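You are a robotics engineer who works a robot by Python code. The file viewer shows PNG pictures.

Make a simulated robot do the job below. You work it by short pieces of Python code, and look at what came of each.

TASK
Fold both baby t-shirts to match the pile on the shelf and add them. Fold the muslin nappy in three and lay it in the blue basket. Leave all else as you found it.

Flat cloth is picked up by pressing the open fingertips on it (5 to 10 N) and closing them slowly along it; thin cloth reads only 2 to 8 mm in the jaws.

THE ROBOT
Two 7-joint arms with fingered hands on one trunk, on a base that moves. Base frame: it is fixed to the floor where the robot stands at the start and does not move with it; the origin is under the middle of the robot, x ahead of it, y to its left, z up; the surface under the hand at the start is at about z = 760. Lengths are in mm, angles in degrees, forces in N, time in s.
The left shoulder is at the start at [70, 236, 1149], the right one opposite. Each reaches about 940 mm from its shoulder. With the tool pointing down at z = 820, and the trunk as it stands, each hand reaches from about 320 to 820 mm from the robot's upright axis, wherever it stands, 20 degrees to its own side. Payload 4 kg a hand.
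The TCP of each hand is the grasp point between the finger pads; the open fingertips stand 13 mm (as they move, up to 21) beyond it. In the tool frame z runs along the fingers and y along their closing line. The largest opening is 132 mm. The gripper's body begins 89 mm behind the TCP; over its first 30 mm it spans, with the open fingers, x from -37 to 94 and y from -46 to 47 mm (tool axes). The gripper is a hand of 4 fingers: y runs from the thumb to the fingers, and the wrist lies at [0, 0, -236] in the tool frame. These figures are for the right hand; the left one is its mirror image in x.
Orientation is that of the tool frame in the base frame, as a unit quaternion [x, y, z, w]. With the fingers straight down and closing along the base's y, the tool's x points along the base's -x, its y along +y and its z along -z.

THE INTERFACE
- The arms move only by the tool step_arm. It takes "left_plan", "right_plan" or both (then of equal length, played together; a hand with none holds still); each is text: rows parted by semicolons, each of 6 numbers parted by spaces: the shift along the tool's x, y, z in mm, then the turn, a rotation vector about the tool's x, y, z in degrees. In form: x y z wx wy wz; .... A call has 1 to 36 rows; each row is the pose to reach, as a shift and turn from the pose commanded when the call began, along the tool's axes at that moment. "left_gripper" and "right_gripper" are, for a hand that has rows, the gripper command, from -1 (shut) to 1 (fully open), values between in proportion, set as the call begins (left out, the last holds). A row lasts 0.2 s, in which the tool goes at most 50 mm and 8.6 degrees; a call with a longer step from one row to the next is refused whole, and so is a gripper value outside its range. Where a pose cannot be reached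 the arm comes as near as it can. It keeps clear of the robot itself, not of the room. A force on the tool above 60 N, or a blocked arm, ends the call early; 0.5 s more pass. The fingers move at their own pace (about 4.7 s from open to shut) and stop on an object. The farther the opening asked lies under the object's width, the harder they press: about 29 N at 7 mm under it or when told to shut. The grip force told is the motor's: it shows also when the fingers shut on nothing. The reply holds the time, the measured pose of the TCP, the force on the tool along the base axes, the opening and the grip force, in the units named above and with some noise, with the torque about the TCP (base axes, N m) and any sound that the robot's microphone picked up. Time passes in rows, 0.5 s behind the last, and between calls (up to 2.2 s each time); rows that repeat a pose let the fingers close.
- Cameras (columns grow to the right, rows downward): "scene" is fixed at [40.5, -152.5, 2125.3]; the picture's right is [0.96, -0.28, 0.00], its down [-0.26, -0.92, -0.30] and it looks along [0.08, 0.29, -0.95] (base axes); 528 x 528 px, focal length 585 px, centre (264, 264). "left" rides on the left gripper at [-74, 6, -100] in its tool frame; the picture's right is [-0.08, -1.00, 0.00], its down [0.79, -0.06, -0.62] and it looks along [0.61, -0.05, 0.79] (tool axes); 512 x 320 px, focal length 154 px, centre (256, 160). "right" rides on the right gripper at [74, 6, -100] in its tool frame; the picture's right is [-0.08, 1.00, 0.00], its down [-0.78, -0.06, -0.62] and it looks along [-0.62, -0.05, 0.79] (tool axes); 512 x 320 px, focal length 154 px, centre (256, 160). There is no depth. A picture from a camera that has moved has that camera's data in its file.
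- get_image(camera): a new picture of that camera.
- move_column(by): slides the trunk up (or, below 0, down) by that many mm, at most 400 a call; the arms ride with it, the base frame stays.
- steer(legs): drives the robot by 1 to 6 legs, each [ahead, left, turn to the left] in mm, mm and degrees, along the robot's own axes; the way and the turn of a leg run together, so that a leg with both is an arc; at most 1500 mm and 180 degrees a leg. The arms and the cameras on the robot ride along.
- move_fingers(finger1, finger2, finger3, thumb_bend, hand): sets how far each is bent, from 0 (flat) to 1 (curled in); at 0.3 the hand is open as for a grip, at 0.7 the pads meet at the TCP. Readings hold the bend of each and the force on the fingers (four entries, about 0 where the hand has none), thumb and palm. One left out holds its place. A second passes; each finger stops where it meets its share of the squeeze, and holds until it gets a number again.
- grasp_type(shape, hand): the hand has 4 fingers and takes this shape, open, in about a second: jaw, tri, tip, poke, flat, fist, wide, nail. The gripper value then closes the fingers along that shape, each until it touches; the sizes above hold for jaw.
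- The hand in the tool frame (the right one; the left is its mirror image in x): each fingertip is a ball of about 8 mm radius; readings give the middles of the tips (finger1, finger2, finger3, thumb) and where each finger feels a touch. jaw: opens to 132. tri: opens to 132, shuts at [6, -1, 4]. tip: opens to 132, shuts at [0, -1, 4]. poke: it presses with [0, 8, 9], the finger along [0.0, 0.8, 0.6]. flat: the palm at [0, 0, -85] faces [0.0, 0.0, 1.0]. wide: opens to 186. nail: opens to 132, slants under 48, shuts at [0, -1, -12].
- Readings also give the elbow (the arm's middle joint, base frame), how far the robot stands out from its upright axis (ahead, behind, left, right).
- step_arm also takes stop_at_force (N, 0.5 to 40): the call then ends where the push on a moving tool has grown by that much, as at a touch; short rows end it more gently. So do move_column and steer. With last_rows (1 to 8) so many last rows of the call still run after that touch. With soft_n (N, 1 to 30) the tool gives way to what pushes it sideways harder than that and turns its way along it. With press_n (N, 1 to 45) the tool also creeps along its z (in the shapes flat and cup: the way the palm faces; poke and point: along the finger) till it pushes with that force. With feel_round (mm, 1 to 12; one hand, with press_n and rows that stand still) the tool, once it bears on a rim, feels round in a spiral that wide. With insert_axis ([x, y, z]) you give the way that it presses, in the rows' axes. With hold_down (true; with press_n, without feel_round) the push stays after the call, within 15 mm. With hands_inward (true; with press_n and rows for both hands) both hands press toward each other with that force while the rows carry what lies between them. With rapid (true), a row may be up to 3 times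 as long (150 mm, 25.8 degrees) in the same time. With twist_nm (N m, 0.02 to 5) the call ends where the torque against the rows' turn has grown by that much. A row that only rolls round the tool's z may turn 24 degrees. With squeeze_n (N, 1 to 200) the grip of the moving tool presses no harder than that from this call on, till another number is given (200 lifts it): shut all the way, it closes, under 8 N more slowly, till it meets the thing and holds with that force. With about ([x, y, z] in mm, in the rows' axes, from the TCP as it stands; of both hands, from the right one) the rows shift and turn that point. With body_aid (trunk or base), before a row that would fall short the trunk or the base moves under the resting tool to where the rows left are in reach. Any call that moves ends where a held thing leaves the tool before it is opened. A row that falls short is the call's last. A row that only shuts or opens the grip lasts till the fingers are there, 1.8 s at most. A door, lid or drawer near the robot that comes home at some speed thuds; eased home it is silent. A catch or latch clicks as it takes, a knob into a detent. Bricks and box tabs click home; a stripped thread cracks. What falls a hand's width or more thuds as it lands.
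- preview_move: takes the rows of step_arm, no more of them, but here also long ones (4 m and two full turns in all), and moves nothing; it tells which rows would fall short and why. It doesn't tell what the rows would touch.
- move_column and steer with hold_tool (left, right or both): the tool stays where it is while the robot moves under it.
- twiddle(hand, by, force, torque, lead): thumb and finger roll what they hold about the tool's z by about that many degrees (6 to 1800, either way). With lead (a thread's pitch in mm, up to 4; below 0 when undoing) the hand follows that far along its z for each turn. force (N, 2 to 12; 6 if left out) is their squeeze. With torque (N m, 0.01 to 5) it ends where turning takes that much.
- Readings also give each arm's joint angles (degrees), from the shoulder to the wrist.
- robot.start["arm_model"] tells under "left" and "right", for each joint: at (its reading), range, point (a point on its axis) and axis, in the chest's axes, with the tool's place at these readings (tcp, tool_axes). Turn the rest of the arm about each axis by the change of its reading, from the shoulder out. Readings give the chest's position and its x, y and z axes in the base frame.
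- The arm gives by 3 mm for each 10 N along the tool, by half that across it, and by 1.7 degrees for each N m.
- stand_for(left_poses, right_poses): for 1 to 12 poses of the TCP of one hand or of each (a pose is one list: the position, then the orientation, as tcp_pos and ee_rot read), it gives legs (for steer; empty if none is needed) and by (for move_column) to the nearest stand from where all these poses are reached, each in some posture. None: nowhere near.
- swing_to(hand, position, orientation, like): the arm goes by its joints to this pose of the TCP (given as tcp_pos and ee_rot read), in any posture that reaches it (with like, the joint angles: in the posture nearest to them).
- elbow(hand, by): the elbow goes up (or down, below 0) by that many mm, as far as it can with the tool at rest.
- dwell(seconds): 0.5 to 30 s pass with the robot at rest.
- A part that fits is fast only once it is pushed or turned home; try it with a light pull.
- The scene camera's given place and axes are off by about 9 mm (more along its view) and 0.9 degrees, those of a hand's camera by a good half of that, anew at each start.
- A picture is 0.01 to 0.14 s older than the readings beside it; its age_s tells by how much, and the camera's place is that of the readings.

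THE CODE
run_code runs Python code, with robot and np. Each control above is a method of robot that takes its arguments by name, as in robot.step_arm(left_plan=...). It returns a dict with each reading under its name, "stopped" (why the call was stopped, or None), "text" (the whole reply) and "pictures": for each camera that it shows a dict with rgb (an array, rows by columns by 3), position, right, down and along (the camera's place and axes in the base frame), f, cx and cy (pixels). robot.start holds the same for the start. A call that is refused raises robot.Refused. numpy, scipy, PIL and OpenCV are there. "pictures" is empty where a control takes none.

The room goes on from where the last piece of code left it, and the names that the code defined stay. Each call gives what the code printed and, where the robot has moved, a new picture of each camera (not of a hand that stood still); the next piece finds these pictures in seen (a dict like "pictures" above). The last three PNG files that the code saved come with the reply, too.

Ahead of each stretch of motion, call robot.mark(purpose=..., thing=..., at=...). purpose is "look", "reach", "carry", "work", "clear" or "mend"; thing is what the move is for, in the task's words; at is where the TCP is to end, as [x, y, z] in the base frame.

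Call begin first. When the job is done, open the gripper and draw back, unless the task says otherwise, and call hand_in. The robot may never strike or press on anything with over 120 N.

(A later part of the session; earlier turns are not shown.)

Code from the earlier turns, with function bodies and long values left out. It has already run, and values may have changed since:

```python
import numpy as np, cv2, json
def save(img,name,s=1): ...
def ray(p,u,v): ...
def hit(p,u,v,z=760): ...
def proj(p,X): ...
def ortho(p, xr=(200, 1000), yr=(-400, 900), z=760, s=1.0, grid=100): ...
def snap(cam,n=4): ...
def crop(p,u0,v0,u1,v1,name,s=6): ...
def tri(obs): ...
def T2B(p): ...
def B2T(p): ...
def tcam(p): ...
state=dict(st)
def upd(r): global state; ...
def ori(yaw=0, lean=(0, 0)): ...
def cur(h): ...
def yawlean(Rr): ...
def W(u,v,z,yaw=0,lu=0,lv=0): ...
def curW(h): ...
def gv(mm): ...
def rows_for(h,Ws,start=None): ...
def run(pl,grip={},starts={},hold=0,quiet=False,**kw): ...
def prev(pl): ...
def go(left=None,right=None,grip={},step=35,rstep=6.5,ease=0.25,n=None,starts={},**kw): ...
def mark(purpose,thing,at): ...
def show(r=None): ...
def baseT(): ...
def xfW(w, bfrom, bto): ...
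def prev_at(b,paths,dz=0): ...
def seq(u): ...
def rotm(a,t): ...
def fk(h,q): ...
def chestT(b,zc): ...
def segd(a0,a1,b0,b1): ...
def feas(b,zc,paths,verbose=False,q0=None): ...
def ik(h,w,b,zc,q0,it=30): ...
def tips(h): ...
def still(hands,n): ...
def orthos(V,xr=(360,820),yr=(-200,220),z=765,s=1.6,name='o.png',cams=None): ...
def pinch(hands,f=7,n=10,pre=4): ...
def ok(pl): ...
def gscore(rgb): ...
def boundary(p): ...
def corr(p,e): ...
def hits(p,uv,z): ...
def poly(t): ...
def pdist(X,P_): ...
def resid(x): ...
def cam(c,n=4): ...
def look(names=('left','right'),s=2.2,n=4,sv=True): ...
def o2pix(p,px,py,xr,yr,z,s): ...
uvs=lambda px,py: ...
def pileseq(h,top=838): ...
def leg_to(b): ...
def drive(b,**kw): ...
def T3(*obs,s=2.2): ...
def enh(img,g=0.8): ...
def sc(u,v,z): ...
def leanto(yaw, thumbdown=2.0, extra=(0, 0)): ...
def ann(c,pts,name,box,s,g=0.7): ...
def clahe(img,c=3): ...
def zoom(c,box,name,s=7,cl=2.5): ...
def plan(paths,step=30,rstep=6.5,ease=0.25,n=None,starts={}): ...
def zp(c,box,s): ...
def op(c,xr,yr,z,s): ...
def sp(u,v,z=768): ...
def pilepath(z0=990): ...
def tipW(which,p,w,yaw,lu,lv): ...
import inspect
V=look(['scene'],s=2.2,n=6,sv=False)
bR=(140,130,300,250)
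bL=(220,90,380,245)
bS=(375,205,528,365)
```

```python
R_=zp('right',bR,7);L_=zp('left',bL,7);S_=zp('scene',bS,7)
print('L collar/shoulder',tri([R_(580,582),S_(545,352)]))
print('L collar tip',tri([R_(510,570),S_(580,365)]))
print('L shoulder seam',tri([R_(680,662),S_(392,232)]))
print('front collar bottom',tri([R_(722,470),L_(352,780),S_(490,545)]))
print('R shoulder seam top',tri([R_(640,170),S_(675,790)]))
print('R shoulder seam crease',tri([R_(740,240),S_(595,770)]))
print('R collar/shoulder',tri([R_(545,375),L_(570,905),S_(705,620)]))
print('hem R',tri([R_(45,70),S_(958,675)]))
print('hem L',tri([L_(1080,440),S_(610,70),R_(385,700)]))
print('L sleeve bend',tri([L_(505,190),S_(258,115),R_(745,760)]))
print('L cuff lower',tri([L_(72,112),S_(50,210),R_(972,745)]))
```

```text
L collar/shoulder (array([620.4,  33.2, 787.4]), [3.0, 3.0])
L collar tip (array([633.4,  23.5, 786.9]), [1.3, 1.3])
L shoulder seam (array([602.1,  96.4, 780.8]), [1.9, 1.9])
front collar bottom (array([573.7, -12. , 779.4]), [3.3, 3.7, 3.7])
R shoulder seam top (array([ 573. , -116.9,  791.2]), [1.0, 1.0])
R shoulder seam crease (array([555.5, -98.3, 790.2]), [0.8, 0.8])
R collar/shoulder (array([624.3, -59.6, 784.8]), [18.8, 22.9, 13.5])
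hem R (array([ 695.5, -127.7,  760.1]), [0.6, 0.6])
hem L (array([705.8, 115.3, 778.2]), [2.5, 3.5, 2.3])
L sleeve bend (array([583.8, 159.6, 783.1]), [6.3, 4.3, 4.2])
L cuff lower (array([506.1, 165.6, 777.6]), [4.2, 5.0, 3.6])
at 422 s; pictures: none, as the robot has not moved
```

```python
print(tips('left'),tips('right'))
gL=W(601,52,786,96,6,5); gR=W(586,-82,786,66,6,-6)
def arcp(g,e,h,n=9):
    out=[]
    for t in np.linspace(0,1,n+1)[1:]:
        s=(1-np.cos(np.pi*t))/2
        w=g+(e-g)*s; w[2]=g[2]+(e[2]-g[2])*t+h*np.sin(np.pi*t); out.append(w)
    return out
eL=W(402,67,790,90,10,5); eR=W(402,-68,790,90,10,-5)
for b in [(88,0,0),(60,0,0)]:
    print(b,feas(b,1148.5,{'left':[gL]+arcp(gL,eL,78),'right':[gR]+arcp(gR,eR,78)},verbose=(b[0]==88)))
print(state.keys())
```

```text
[[438.  189.2 859.5]
 [515.5 164.9 845.1]
 [435.7 142.1 863.3]
 [566.2 164.9 846.7]] [[ 438.6 -188.8  861.1]
 [ 516.6 -165.3  845.7]
 [ 437.1 -142.9  863.1]
 [ 565.3 -165.1  846.7]]
0 left [ 104.   15. -121.   92.  -58.   20.   -7.] err 0.0 0.0 marg 26.0 j 5 elb [ 492.  300. 1218.] wr [ 626.   73. 1020.]
0 right [ 105.   21. -121.   98.  -58.   17.   11.] err 0.0 0.0 marg 26.0 j 5 elb [ 483. -338. 1217.] wr [ 611. -107. 1020.]
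   arm dist 153
1 left [ 108.   16. -121.   95.  -58.   22.   -5.] err 0.0 0.0 marg 26.0 j 3 elb [ 485.  304. 1240.] wr [ 620.   73. 1047.]
1 right [ 109.   22. -121.  101.  -58.   20.   12.] err 0.0 0.0 marg 26.0 j 5 elb [ 476. -340. 1240.] wr [ 606. -106. 1047.]
   arm dist 153
2 left [ 112.   17. -121.  100.  -58.   24.   -2.] err 0.0 0.0 marg 26.0 j 3 elb [ 477.  312. 1262.] wr [ 604.   74. 1071.]
2 right [ 113.   23. -121.  105.  -58.   22.   13.] err 0.0 0.0 marg 26.0 j 5 elb [ 468. -345. 1260.] wr [ 591. -104. 1071.]
   arm dist 153
3 left [ 115.   19. -121.  106.  -58.   24.    1.] err 0.0 0.0 marg 26.0 j 3 elb [ 468.  322. 1279.] wr [ 580.   76. 1089.]
3 right [ 116.   24. -121.  111.  -58.   23.   14.] err 0.0 0.0 marg 26.0 j 3 elb [ 459. -350. 1277.] wr [ 569. -102. 1088.]
   arm dist 152
4 left [ 118.   21. -120.  113.  -57.   24.    5.] err 0.0 0.0 marg 27.0 j 3 elb [ 460.  333. 1289.] wr [ 550.   79. 1098.]
4 right [ 118.   24. -120.  116.  -57.   23.   15.] err 0.0 0.0 marg 27.0 j 5 elb [ 453. -355. 1287.] wr [ 541.  -99. 1098.]
   arm dist 152
5 left [ 118.   23. -119.  120.  -56.   22.    8.] err 0.0 0.0 marg 24.0 j 4 elb [ 455.  343. 1292.] wr [ 518.   81. 1098.]
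5 right [ 118.   25. -119.  122.  -57.   21.   15.] err 0.0 0.0 marg 22.0 j 4 elb [ 450. -359. 1290.] wr [ 512.  -96. 1098.]
   arm dist 152
6 left [ 117.   24. -118.  125.  -56.   19.   11.] err 0.0 0.0 marg 19.0 j 4 elb [ 456.  350. 1284.] wr [ 489.   84. 1089.]
6 right [ 117.   25. -118.  127.  -57.   19.   16.] err 0.0 0.0 marg 17.0 j 4 elb [ 453. -360. 1283.] wr [ 485.  -93. 1089.]
   arm dist 152
7 left [ 114.   24. -117.  129.  -57.   15.   13.] err 0.0 0.0 marg 15.0 j 4 elb [ 462.  352. 1268.] wr [ 464.   86. 1072.]
7 right [ 114.   25. -117.  130.  -57.   15.   15.] err 0.0 0.0 marg 14.0 j 4 elb [ 461. -358. 1267.] wr [ 463.  -91. 1071.]
   arm dist 151
8 left [ 110.   24. -117.  131.  -57.   10.   14.] err 0.0 0.0 marg 13.0 j 4 elb [ 470.  352. 1245.] wr [ 448.   87. 1048.]
8 right [ 110.   24. -117.  131.  -57.   10.   14.] err 0.0 0.0 marg 13.0 j 4 elb [ 470. -354. 1245.] wr [ 448.  -89. 1048.]
   arm dist 151
9 left [ 105.   24. -118.  130.  -58.    6.   13.] err 0.0 0.0 marg 14.0 j 4 elb [ 478.  349. 1221.] wr [ 443.   88. 1022.]
9 right [ 105.   24. -118.  130.  -58.    6.   13.] err 0.0 0.0 marg 14.0 j 4 elb [ 478. -350. 1221.] wr [ 443.  -88. 1022.]
   arm dist 151
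(88, 0, 0) (np.float64(0.0), 13, 151)
(60, 0, 0) (np.float64(0.0), 18, 151)
dict_keys(['stopped', 'text', 'clock', 'left_tcp_pos', 'left_ee_rot', 'left_force', 'left_moment', 'left_grip_width', 'left_grip_force', 'left_shape', 'left_bend', 'left_finger forces', 'left_fingertips', 'left_joint angles', 'left_elbow', 'right_tcp_pos', 'right_ee_rot', 'right_force', 'right_moment', 'right_grip_width', 'right_grip_force', 'right_shape', 'right_bend', 'right_finger forces', 'right_fingertips', 'right_joint angles', 'right_elbow', "left joints allow a turn about the tool's z of", "right joints allow a turn about the tool's z of", 'trunk travel left (down, up)', 'robot x, y, heading', 'stands out', 'chest position', 'chest axes'])
at 422 s; pictures: none, as the robot has not moved
```

```python
mark('reach','pink baby t-shirt',gL[:3])
up=lambda w,d: w+np.array([0,0,d,0,0,0.])
pl=plan({'left':[up(gL,38)+[-6,12,0,0,0,0],up(gL,12),gL],'right':[up(gR,38)+[-6,-12,0,0,0,0],up(gR,12),gR]},step=24)
if ok(pl): r=run(pl,grip={'left':36,'right':38})
V=look(['left','right'])
```

```text
t 423.8 stopped None base [85.7, 21.0, 12.3]
  left [601.9  52.  785.8  96.    6.1   5. ] F [-0.3 -0.3  0.4] w 36.5 gf 0.2 elb [ 493.  303. 1219.] j [ 104.   15. -121.   93.  -59.   19.   -6.]
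  right [585.3 -82.  785.4  66.    6.   -6.2] F [ 0.1 -0.1  0. ] w 37.8 gf 0.1 elb [ 484. -347. 1205.] j [ 102.   24. -117.  100.  -62.   14.   10.]
["left joints allow a turn about the tool's z of: [180.0, -180.0]", "right joints allow a turn about the tool's z of: [170.0, -190.0]"]
at 424 s; pictures: scene, right, left, left.png, right.png
```

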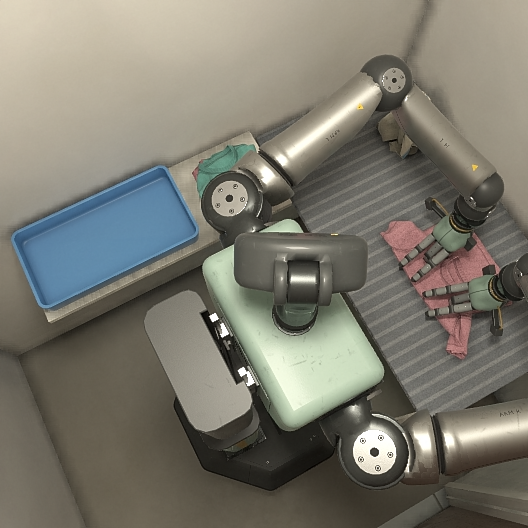

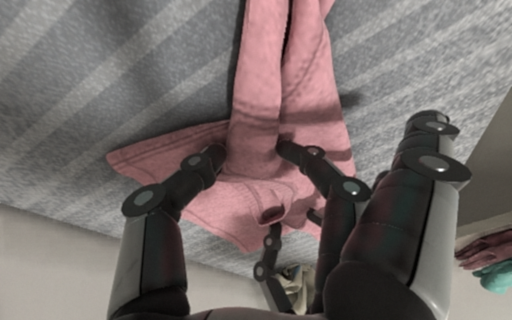

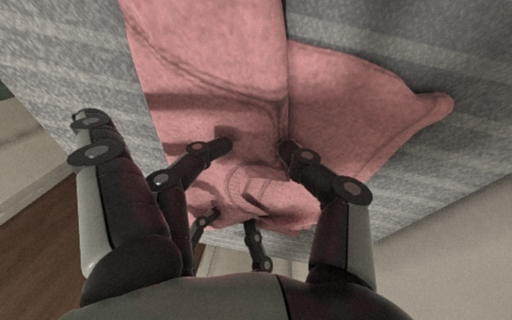

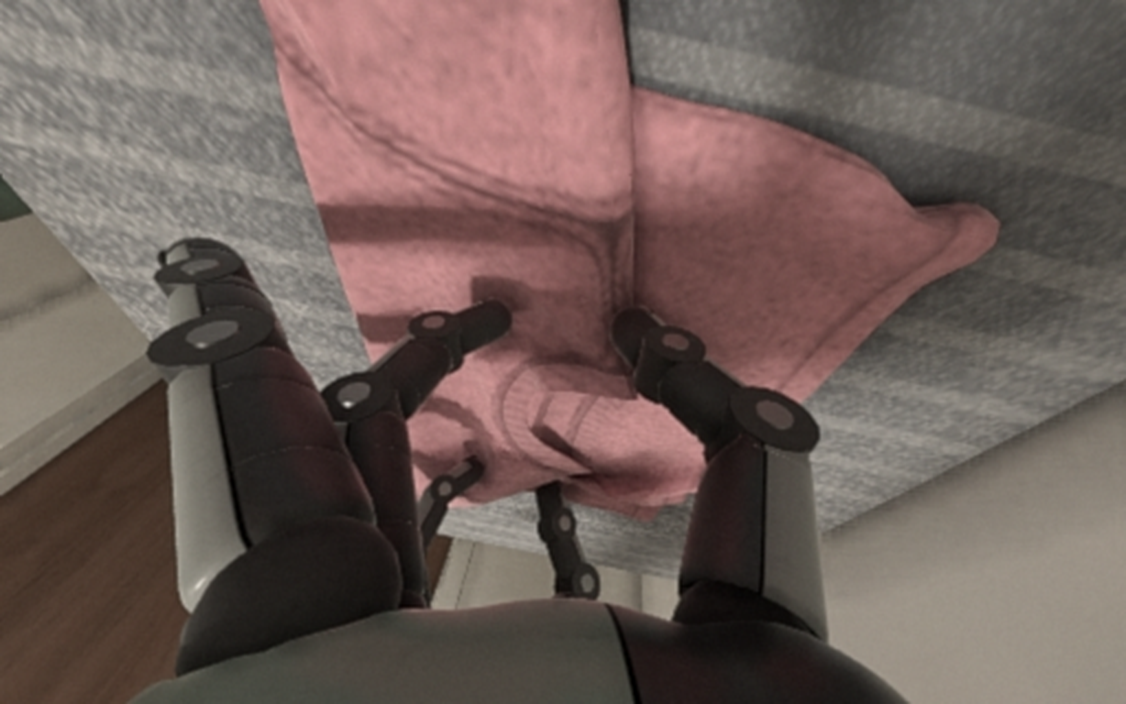

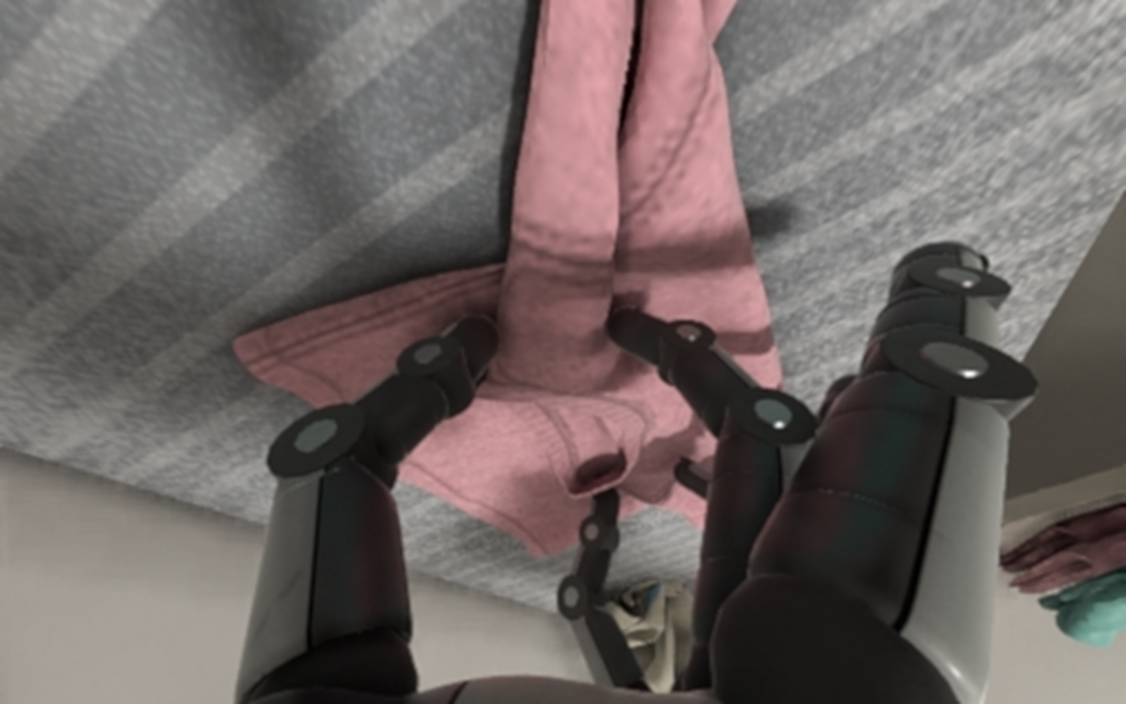

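```python
mark('work','pink baby t-shirt',gL[:3])
r=upd(robot.step_arm(**still(['left','right'],7),left_gripper=-1,right_gripper=-1)); show(r)
V=look(['left','right'])
```

```text
t 427.7 stopped None base [85.7, 21.0, 12.3]
  left [601.8  52.3 786.   96.    6.    5. ] F [-0.3 -0.4  0.3] w 0.0 gf 29.2 elb [ 493.  303. 1219.] j [ 104.   15. -121.   93.  -59.   19.   -6.]
  right [585.3 -82.1 785.7  66.    6.   -6.2] F [0.3 0.1 0.2] w 0.0 gf 29.3 elb [ 484. -347. 1205.] j [ 102.   24. -117.  100.  -62.   14.   10.]
["left joints allow a turn about the tool's z of: [180.0, -180.0]", "right joints allow a turn about the tool's z of: [170.0, -190.0]"]
at 428 s; pictures: scene, right, left, left.png, right.png
```

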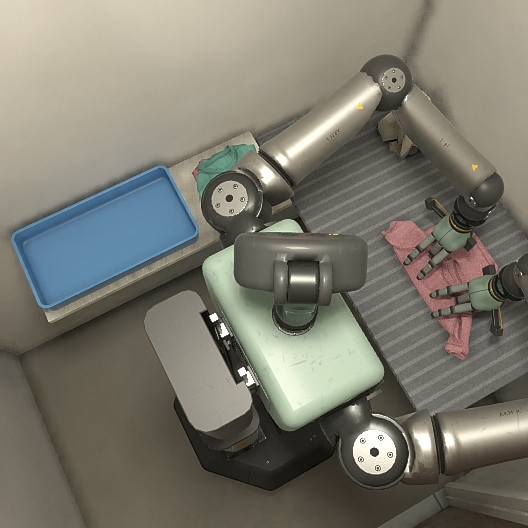

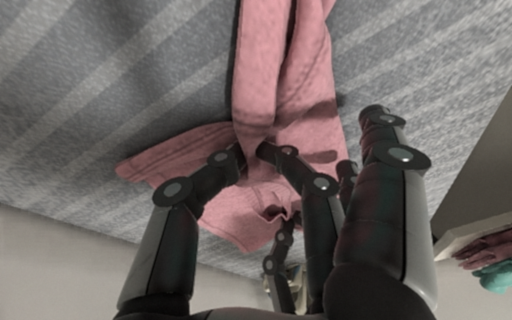

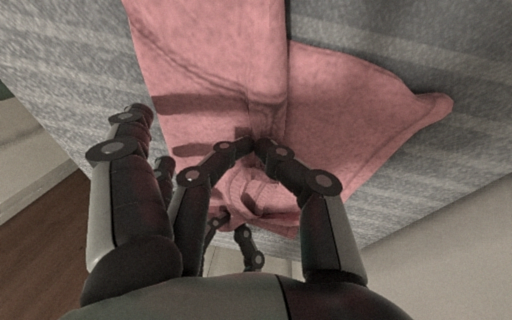

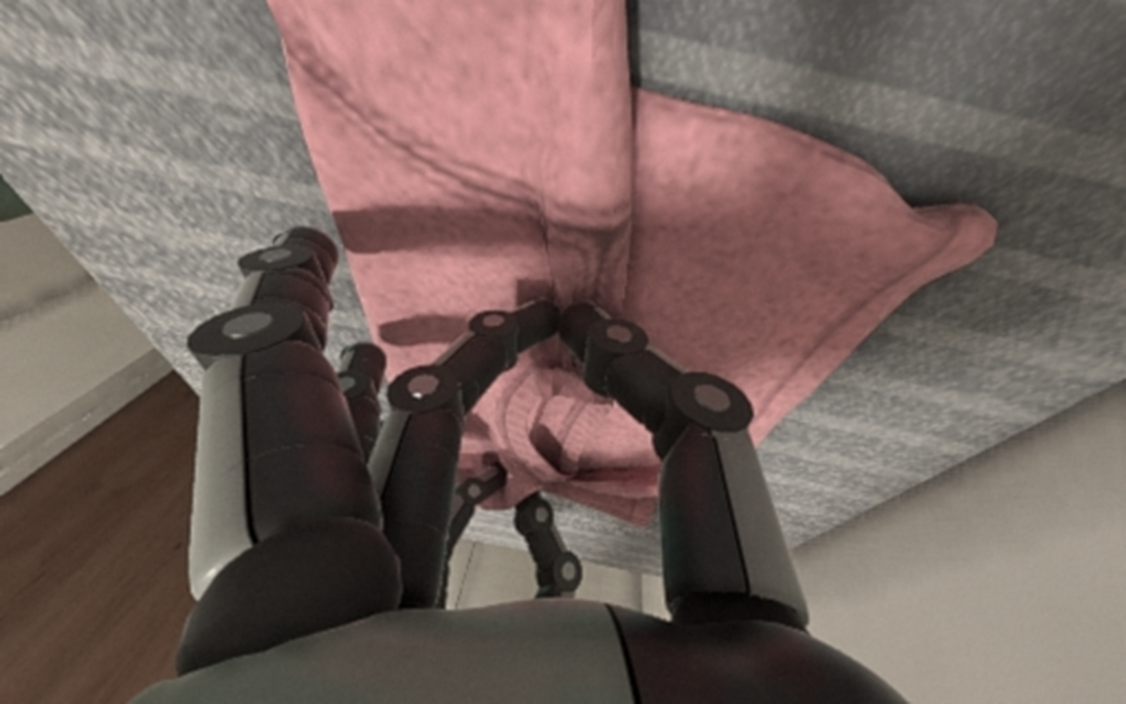

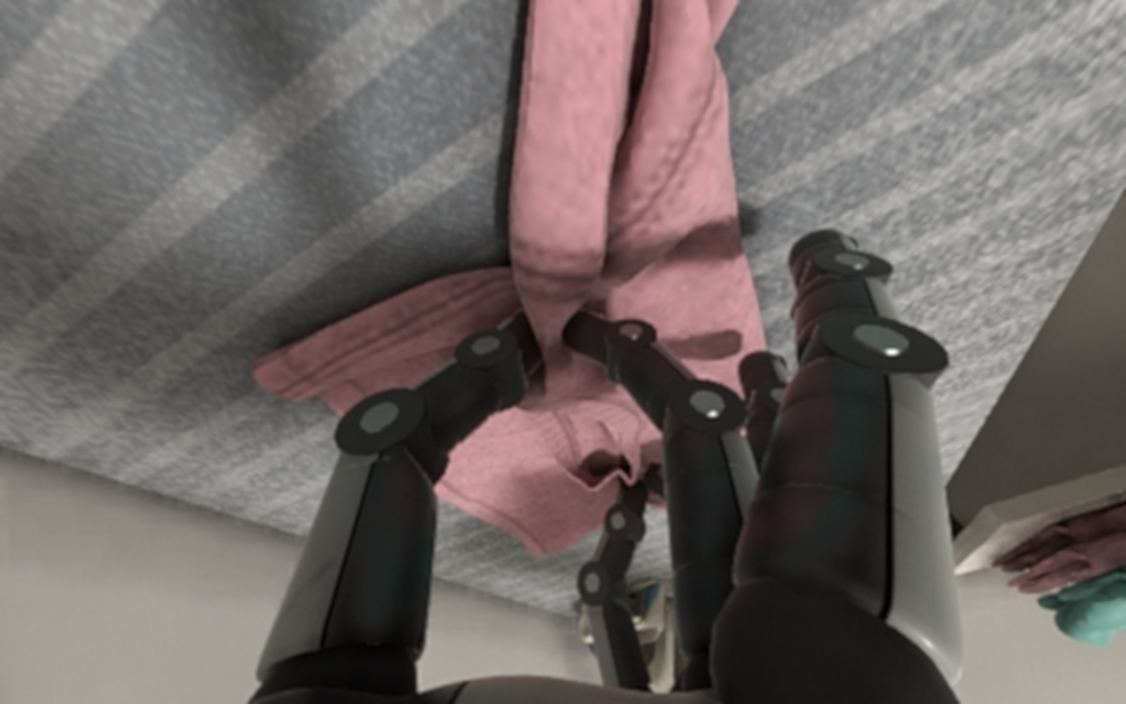

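```python
AL=arcp(gL,eL,78); AR=arcp(gR,eR,78)
mark('work','pink baby t-shirt',eL[:3])
pl=plan({'left':AL[:2],'right':AR[:2]},step=16)
r=run(pl)
V=look(['left','right'])
```

```text
t 429.2 stopped None base [85.7, 21.0, 12.3]
  left [577.9  54.1 837.4  95.5   6.7   5.2] F [ 0.1 -0.2 -0.2] w 0.0 gf 29.2 elb [ 481.  322. 1248.] j [ 110.   18. -117.  100.  -62.   22.   -3.]
  right [564.6 -79.9 837.6  68.7   6.5  -6.1] F [ 0.1 -0.1 -0.3] w 0.0 gf 28.8 elb [ 472. -358. 1238.] j [ 108.   26. -114.  106.  -65.   19.   12.]
["left joints allow a turn about the tool's z of: [180.0, -180.0]", "right joints allow a turn about the tool's z of: [160.0, -190.0]"]
at 429 s; pictures: scene, right, left, left.png, right.png
```

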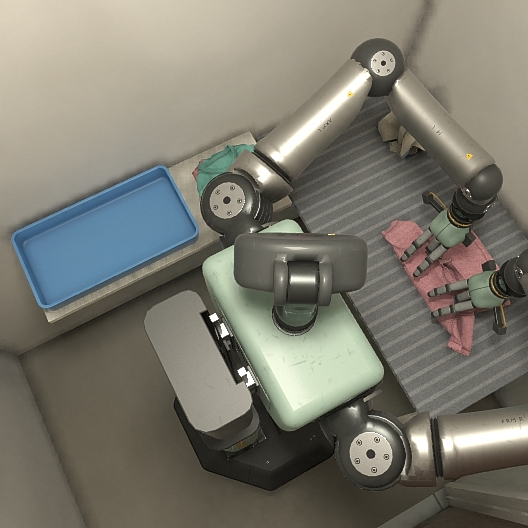

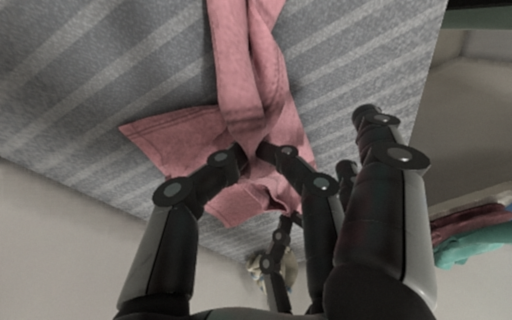

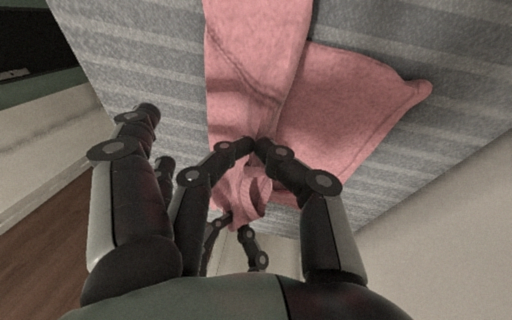

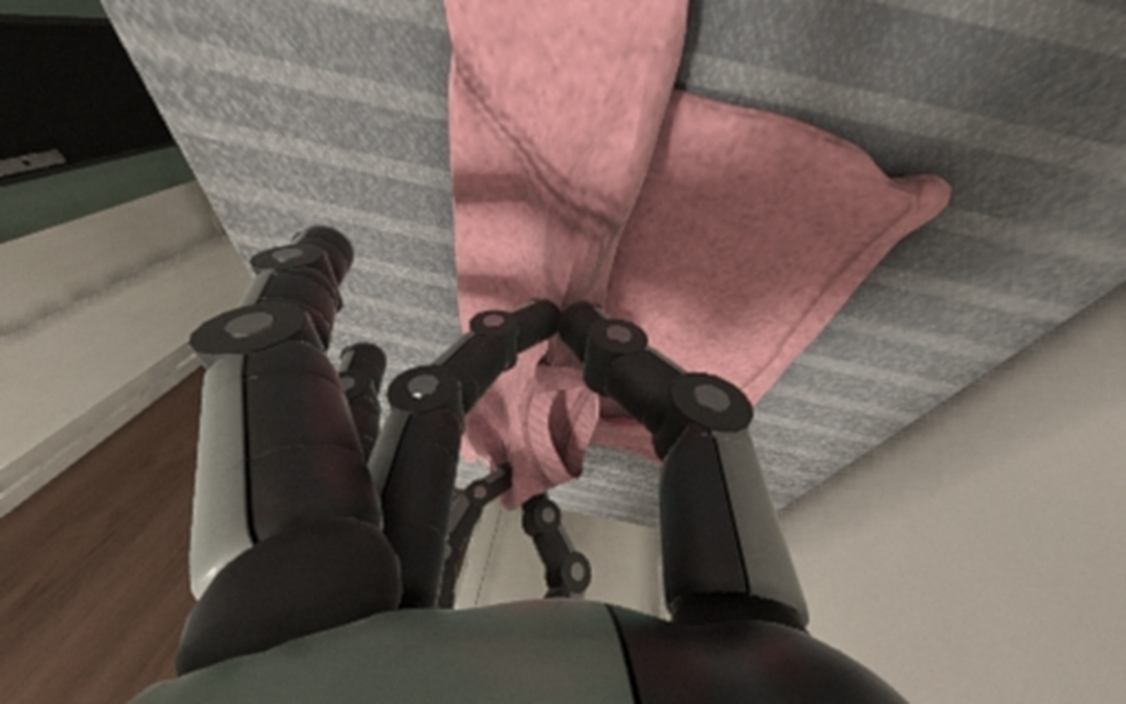

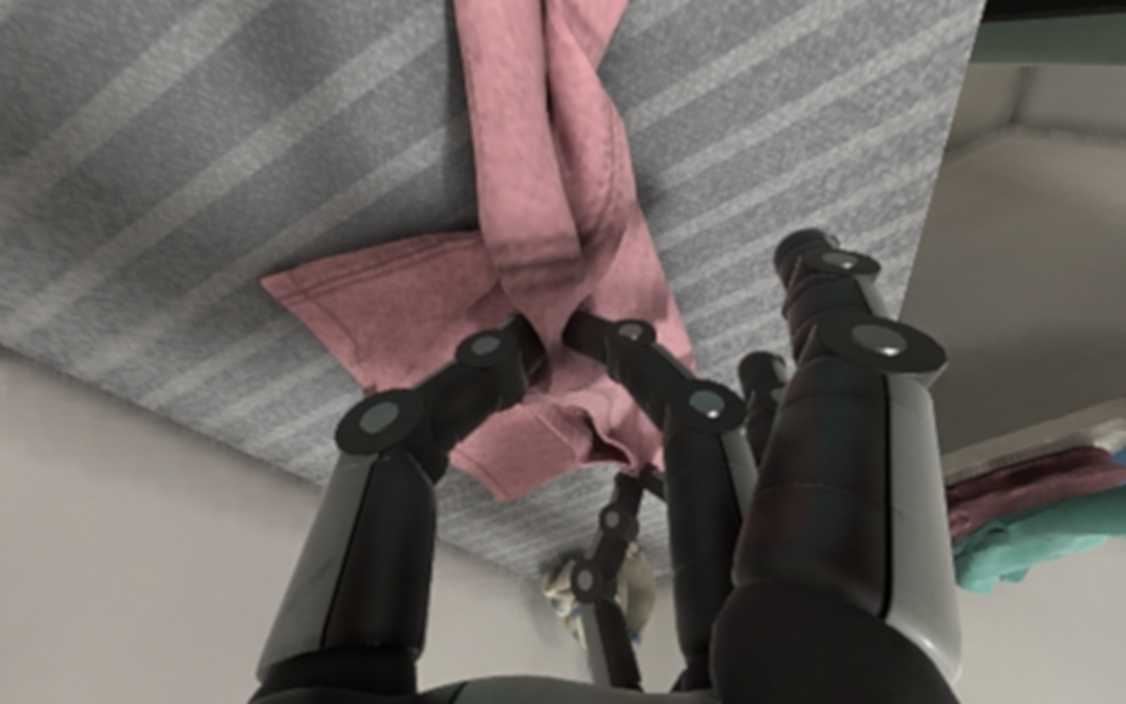

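```python
eL=W(404,68,792,90,10,5); eR=W(404,-72,792,90,10,-5)
AL=arcp(gL,eL,80); AR=arcp(gR,eR,80)
pl=plan({'left':AL[2:],'right':AR[2:]},step=22)
if ok(pl): r=run(pl)
V=look(['left','right'])
orthos(V,(340,760),(-220,220),770,2.0,'o1.png',['scene'])
```

```text
t 432.6 stopped None base [85.7, 21.0, 12.3]
  left [403.5  68.  791.2  90.    9.9   4.7] F [-0.4 -0.4  0.5] w 0.0 gf 28.9 elb [ 480.  350. 1217.] j [ 104.   24. -116.  131.  -59.    6.   13.]
  right [403.7 -72.4 791.8  90.1  10.3  -4.8] F [ 0.1  0.1 -0.1] w 0.0 gf 29.4 elb [ 479. -358. 1211.] j [ 103.   26. -115.  131.  -61.    6.   12.]
["left joints allow a turn about the tool's z of: [190.0, -160.0]", "right joints allow a turn about the tool's z of: [160.0, -190.0]"]
at 433 s; pictures: scene, right, left, left.png, right.png, o1.png
```

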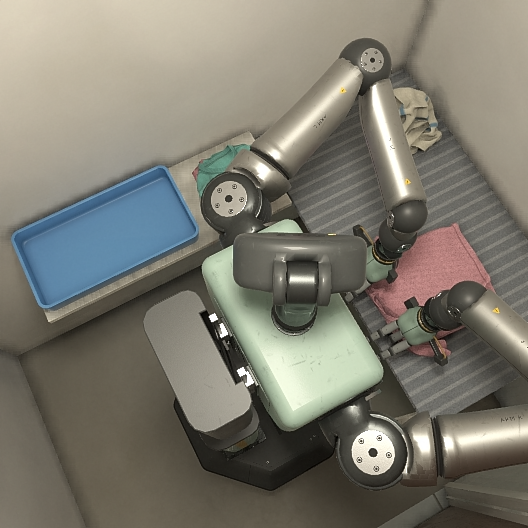

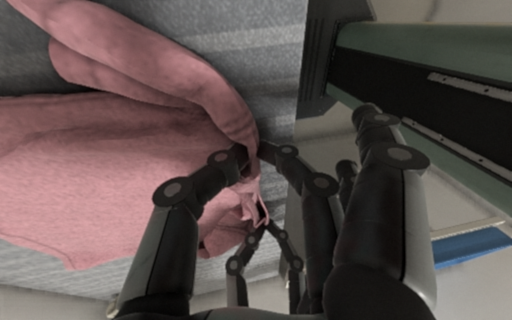

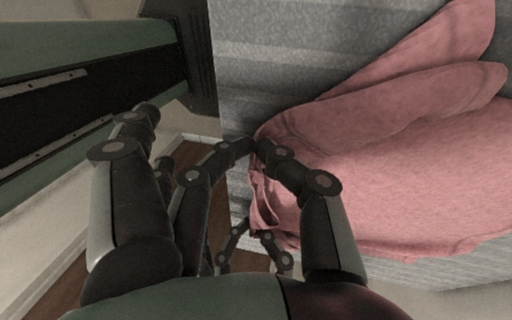

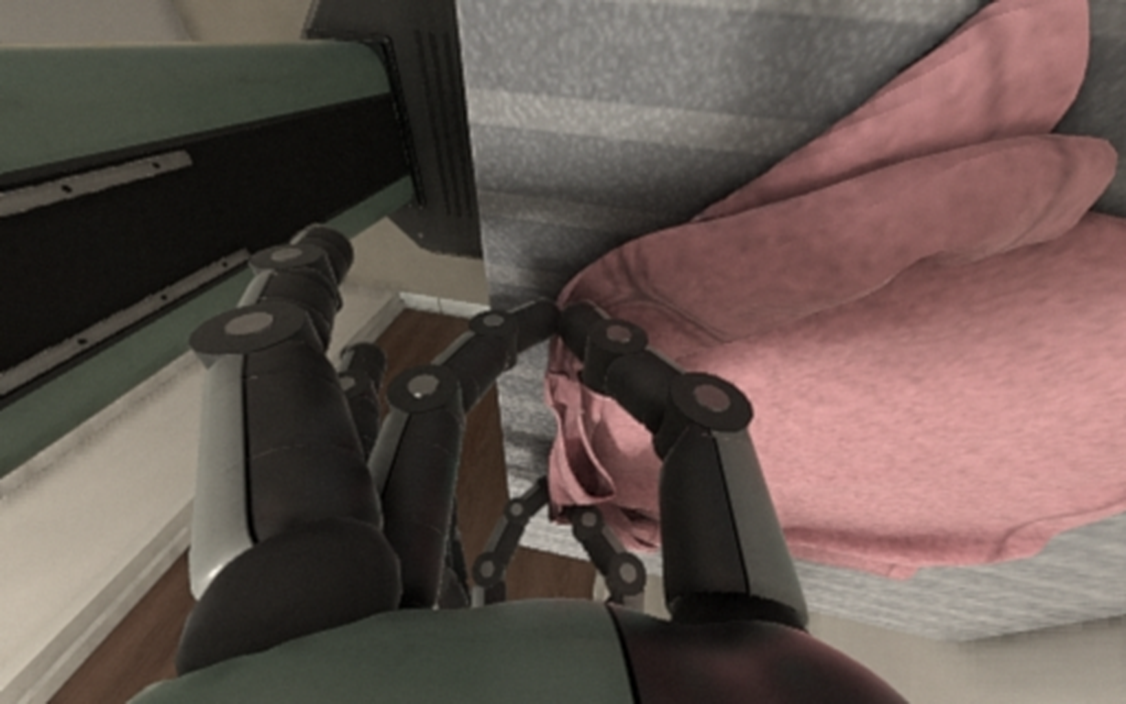

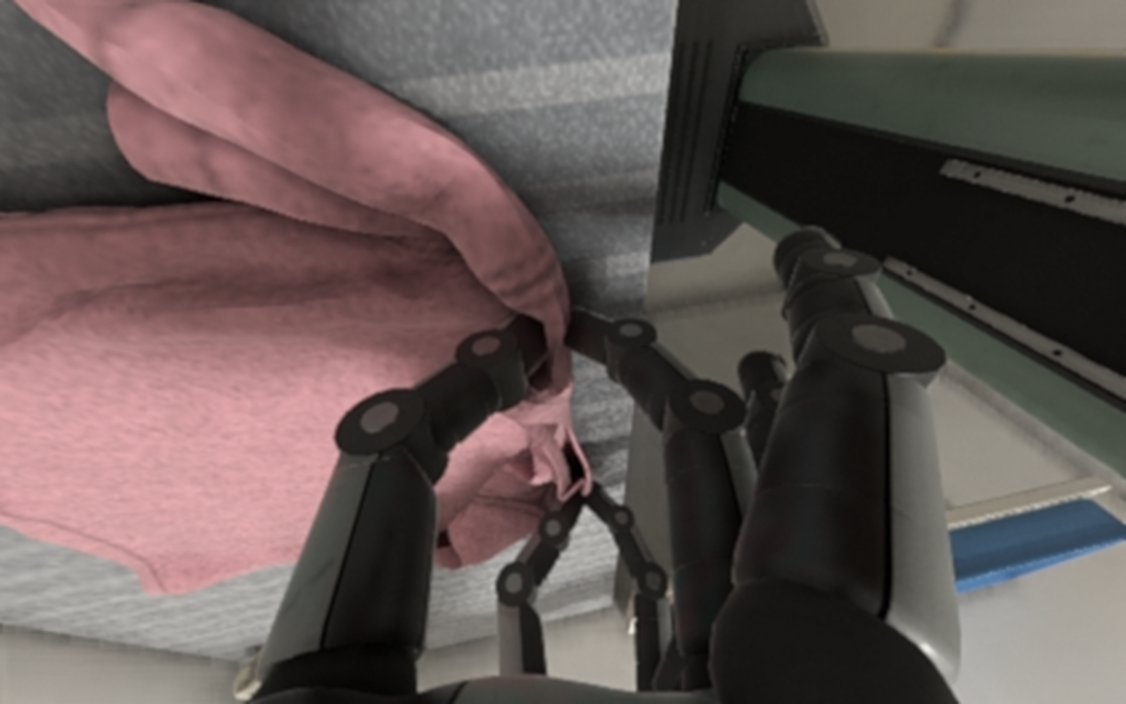

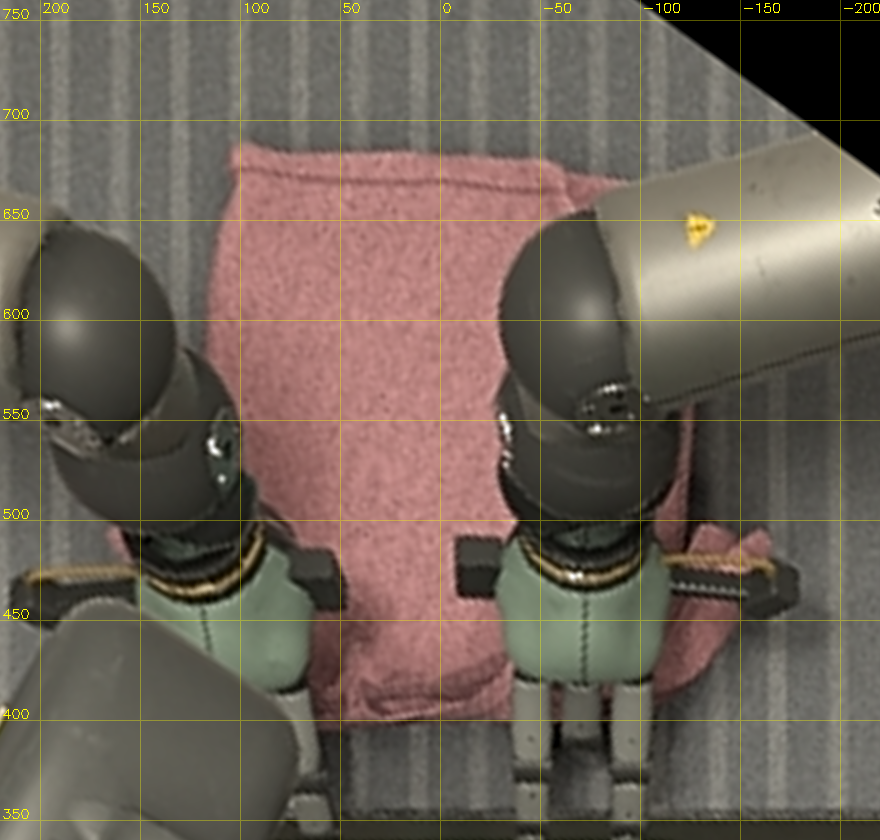

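```python
mark('clear','pink baby t-shirt',(470,190,870))
pL=[W(392,69,793,90,10,5),W(378,72,800,90,12,5),W(378,85,835,90,12,4),W(430,150,868,90,6,3),W(490,190,872,90,0,3)]
pR=[w*np.array([1,-1,1,1,1,-1])+[0,-4,0,0,0,0] for w in pL]
pl=plan({'left':pL,'right':pR},step=22)
pl={h:np.vstack([[curW(h)]*2,p]) for h,p in pl.items()}
if ok(pl): r=run(pl,grip={'left':30,'right':30})
V=look(['left','right'])
orthos(V,(340,760),(-220,220),770,2.0,'o1.png',['scene'])
```

```text
t 436.8 stopped None base [85.7, 21.0, 12.3]
  left [490.7 190.1 871.8  89.7  -0.2   3.2] F [-0.4 -0.4 -0.1] w 31.2 gf 0.0 elb [ 394.  464. 1268.] j [ 120.   45. -118.  132.  -68.   11.   -6.]
  right [ 490.2 -194.9  872.5   90.1   -0.1   -3. ] F [-0.2 -0.2  0.1] w 31.2 gf 0.0 elb [ 391. -470. 1257.] j [ 118.   48. -116.  133.  -71.   10.   -7.]
["left joints allow a turn about the tool's z of: [170.0, -180.0]", "right joints allow a turn about the tool's z of: [180.0, -160.0]"]
at 437 s; pictures: scene, right, left, left.png, right.png, o1.png
```

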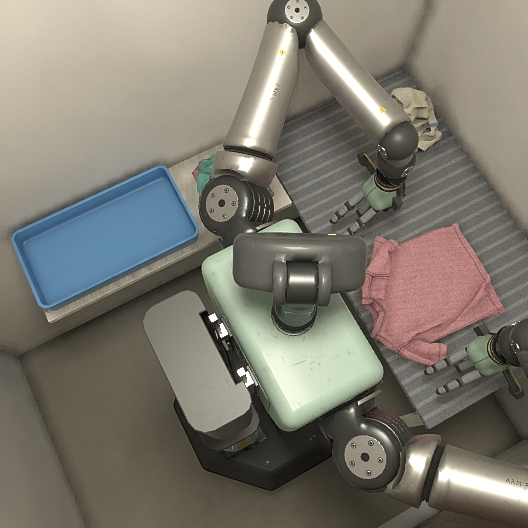

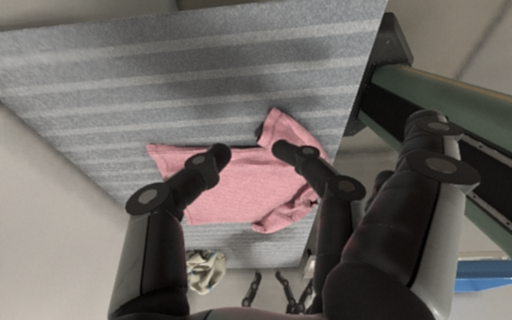

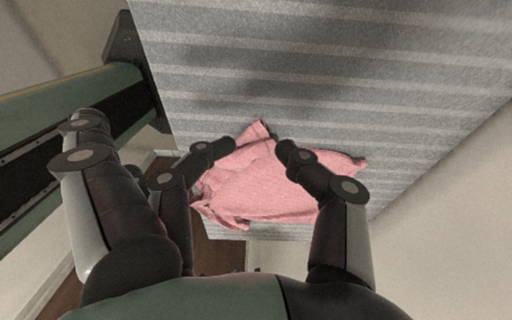

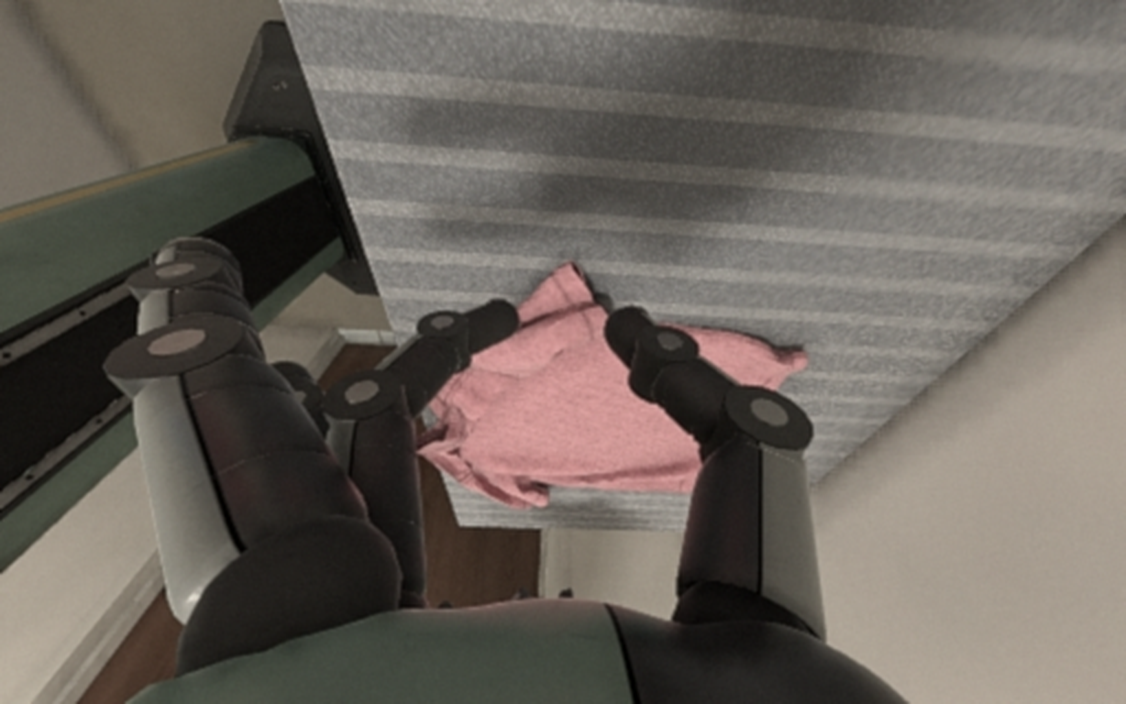

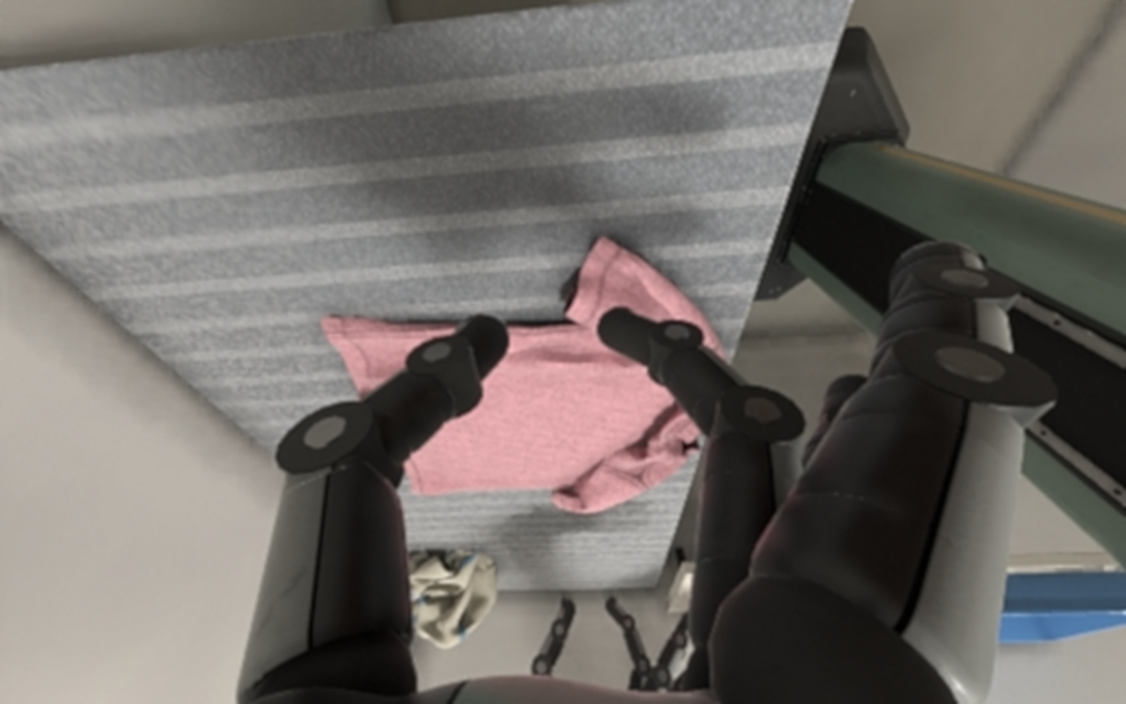

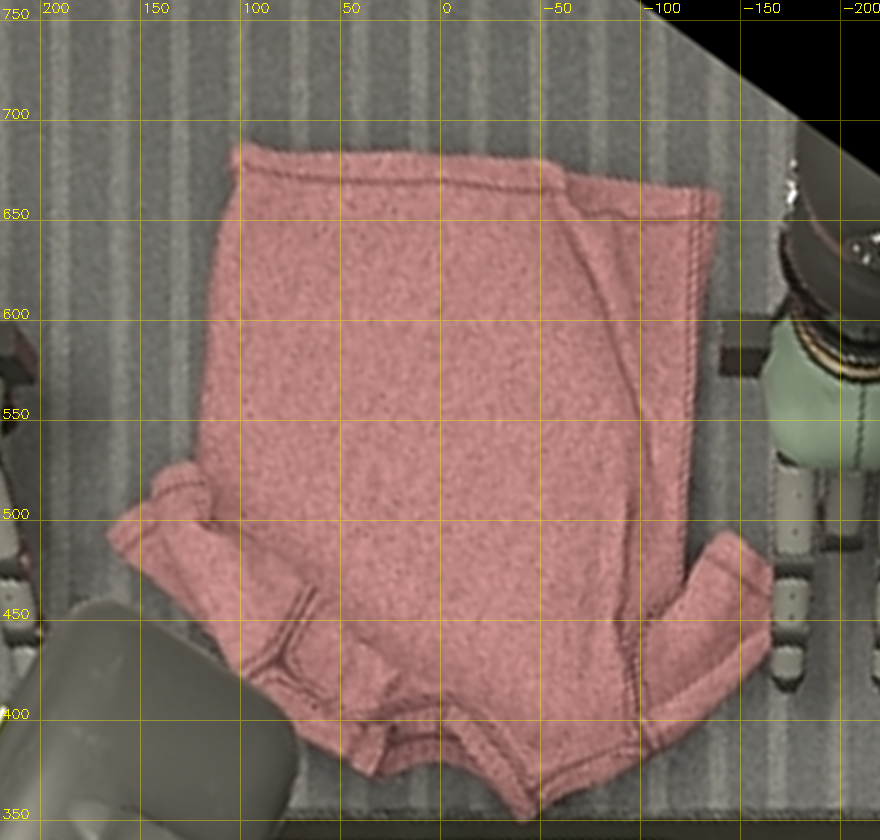

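```python
bR=(235,130,335,245); bL=(180,105,300,240); bS=(350,215,510,375)
zoom('right',bR,'a.png',9,2);zoom('left',bL,'b.png',8,2);zoom('scene',bS,'c.png',7,2)
```

```text
at 437 s; pictures: a.png, b.png, c.png
```

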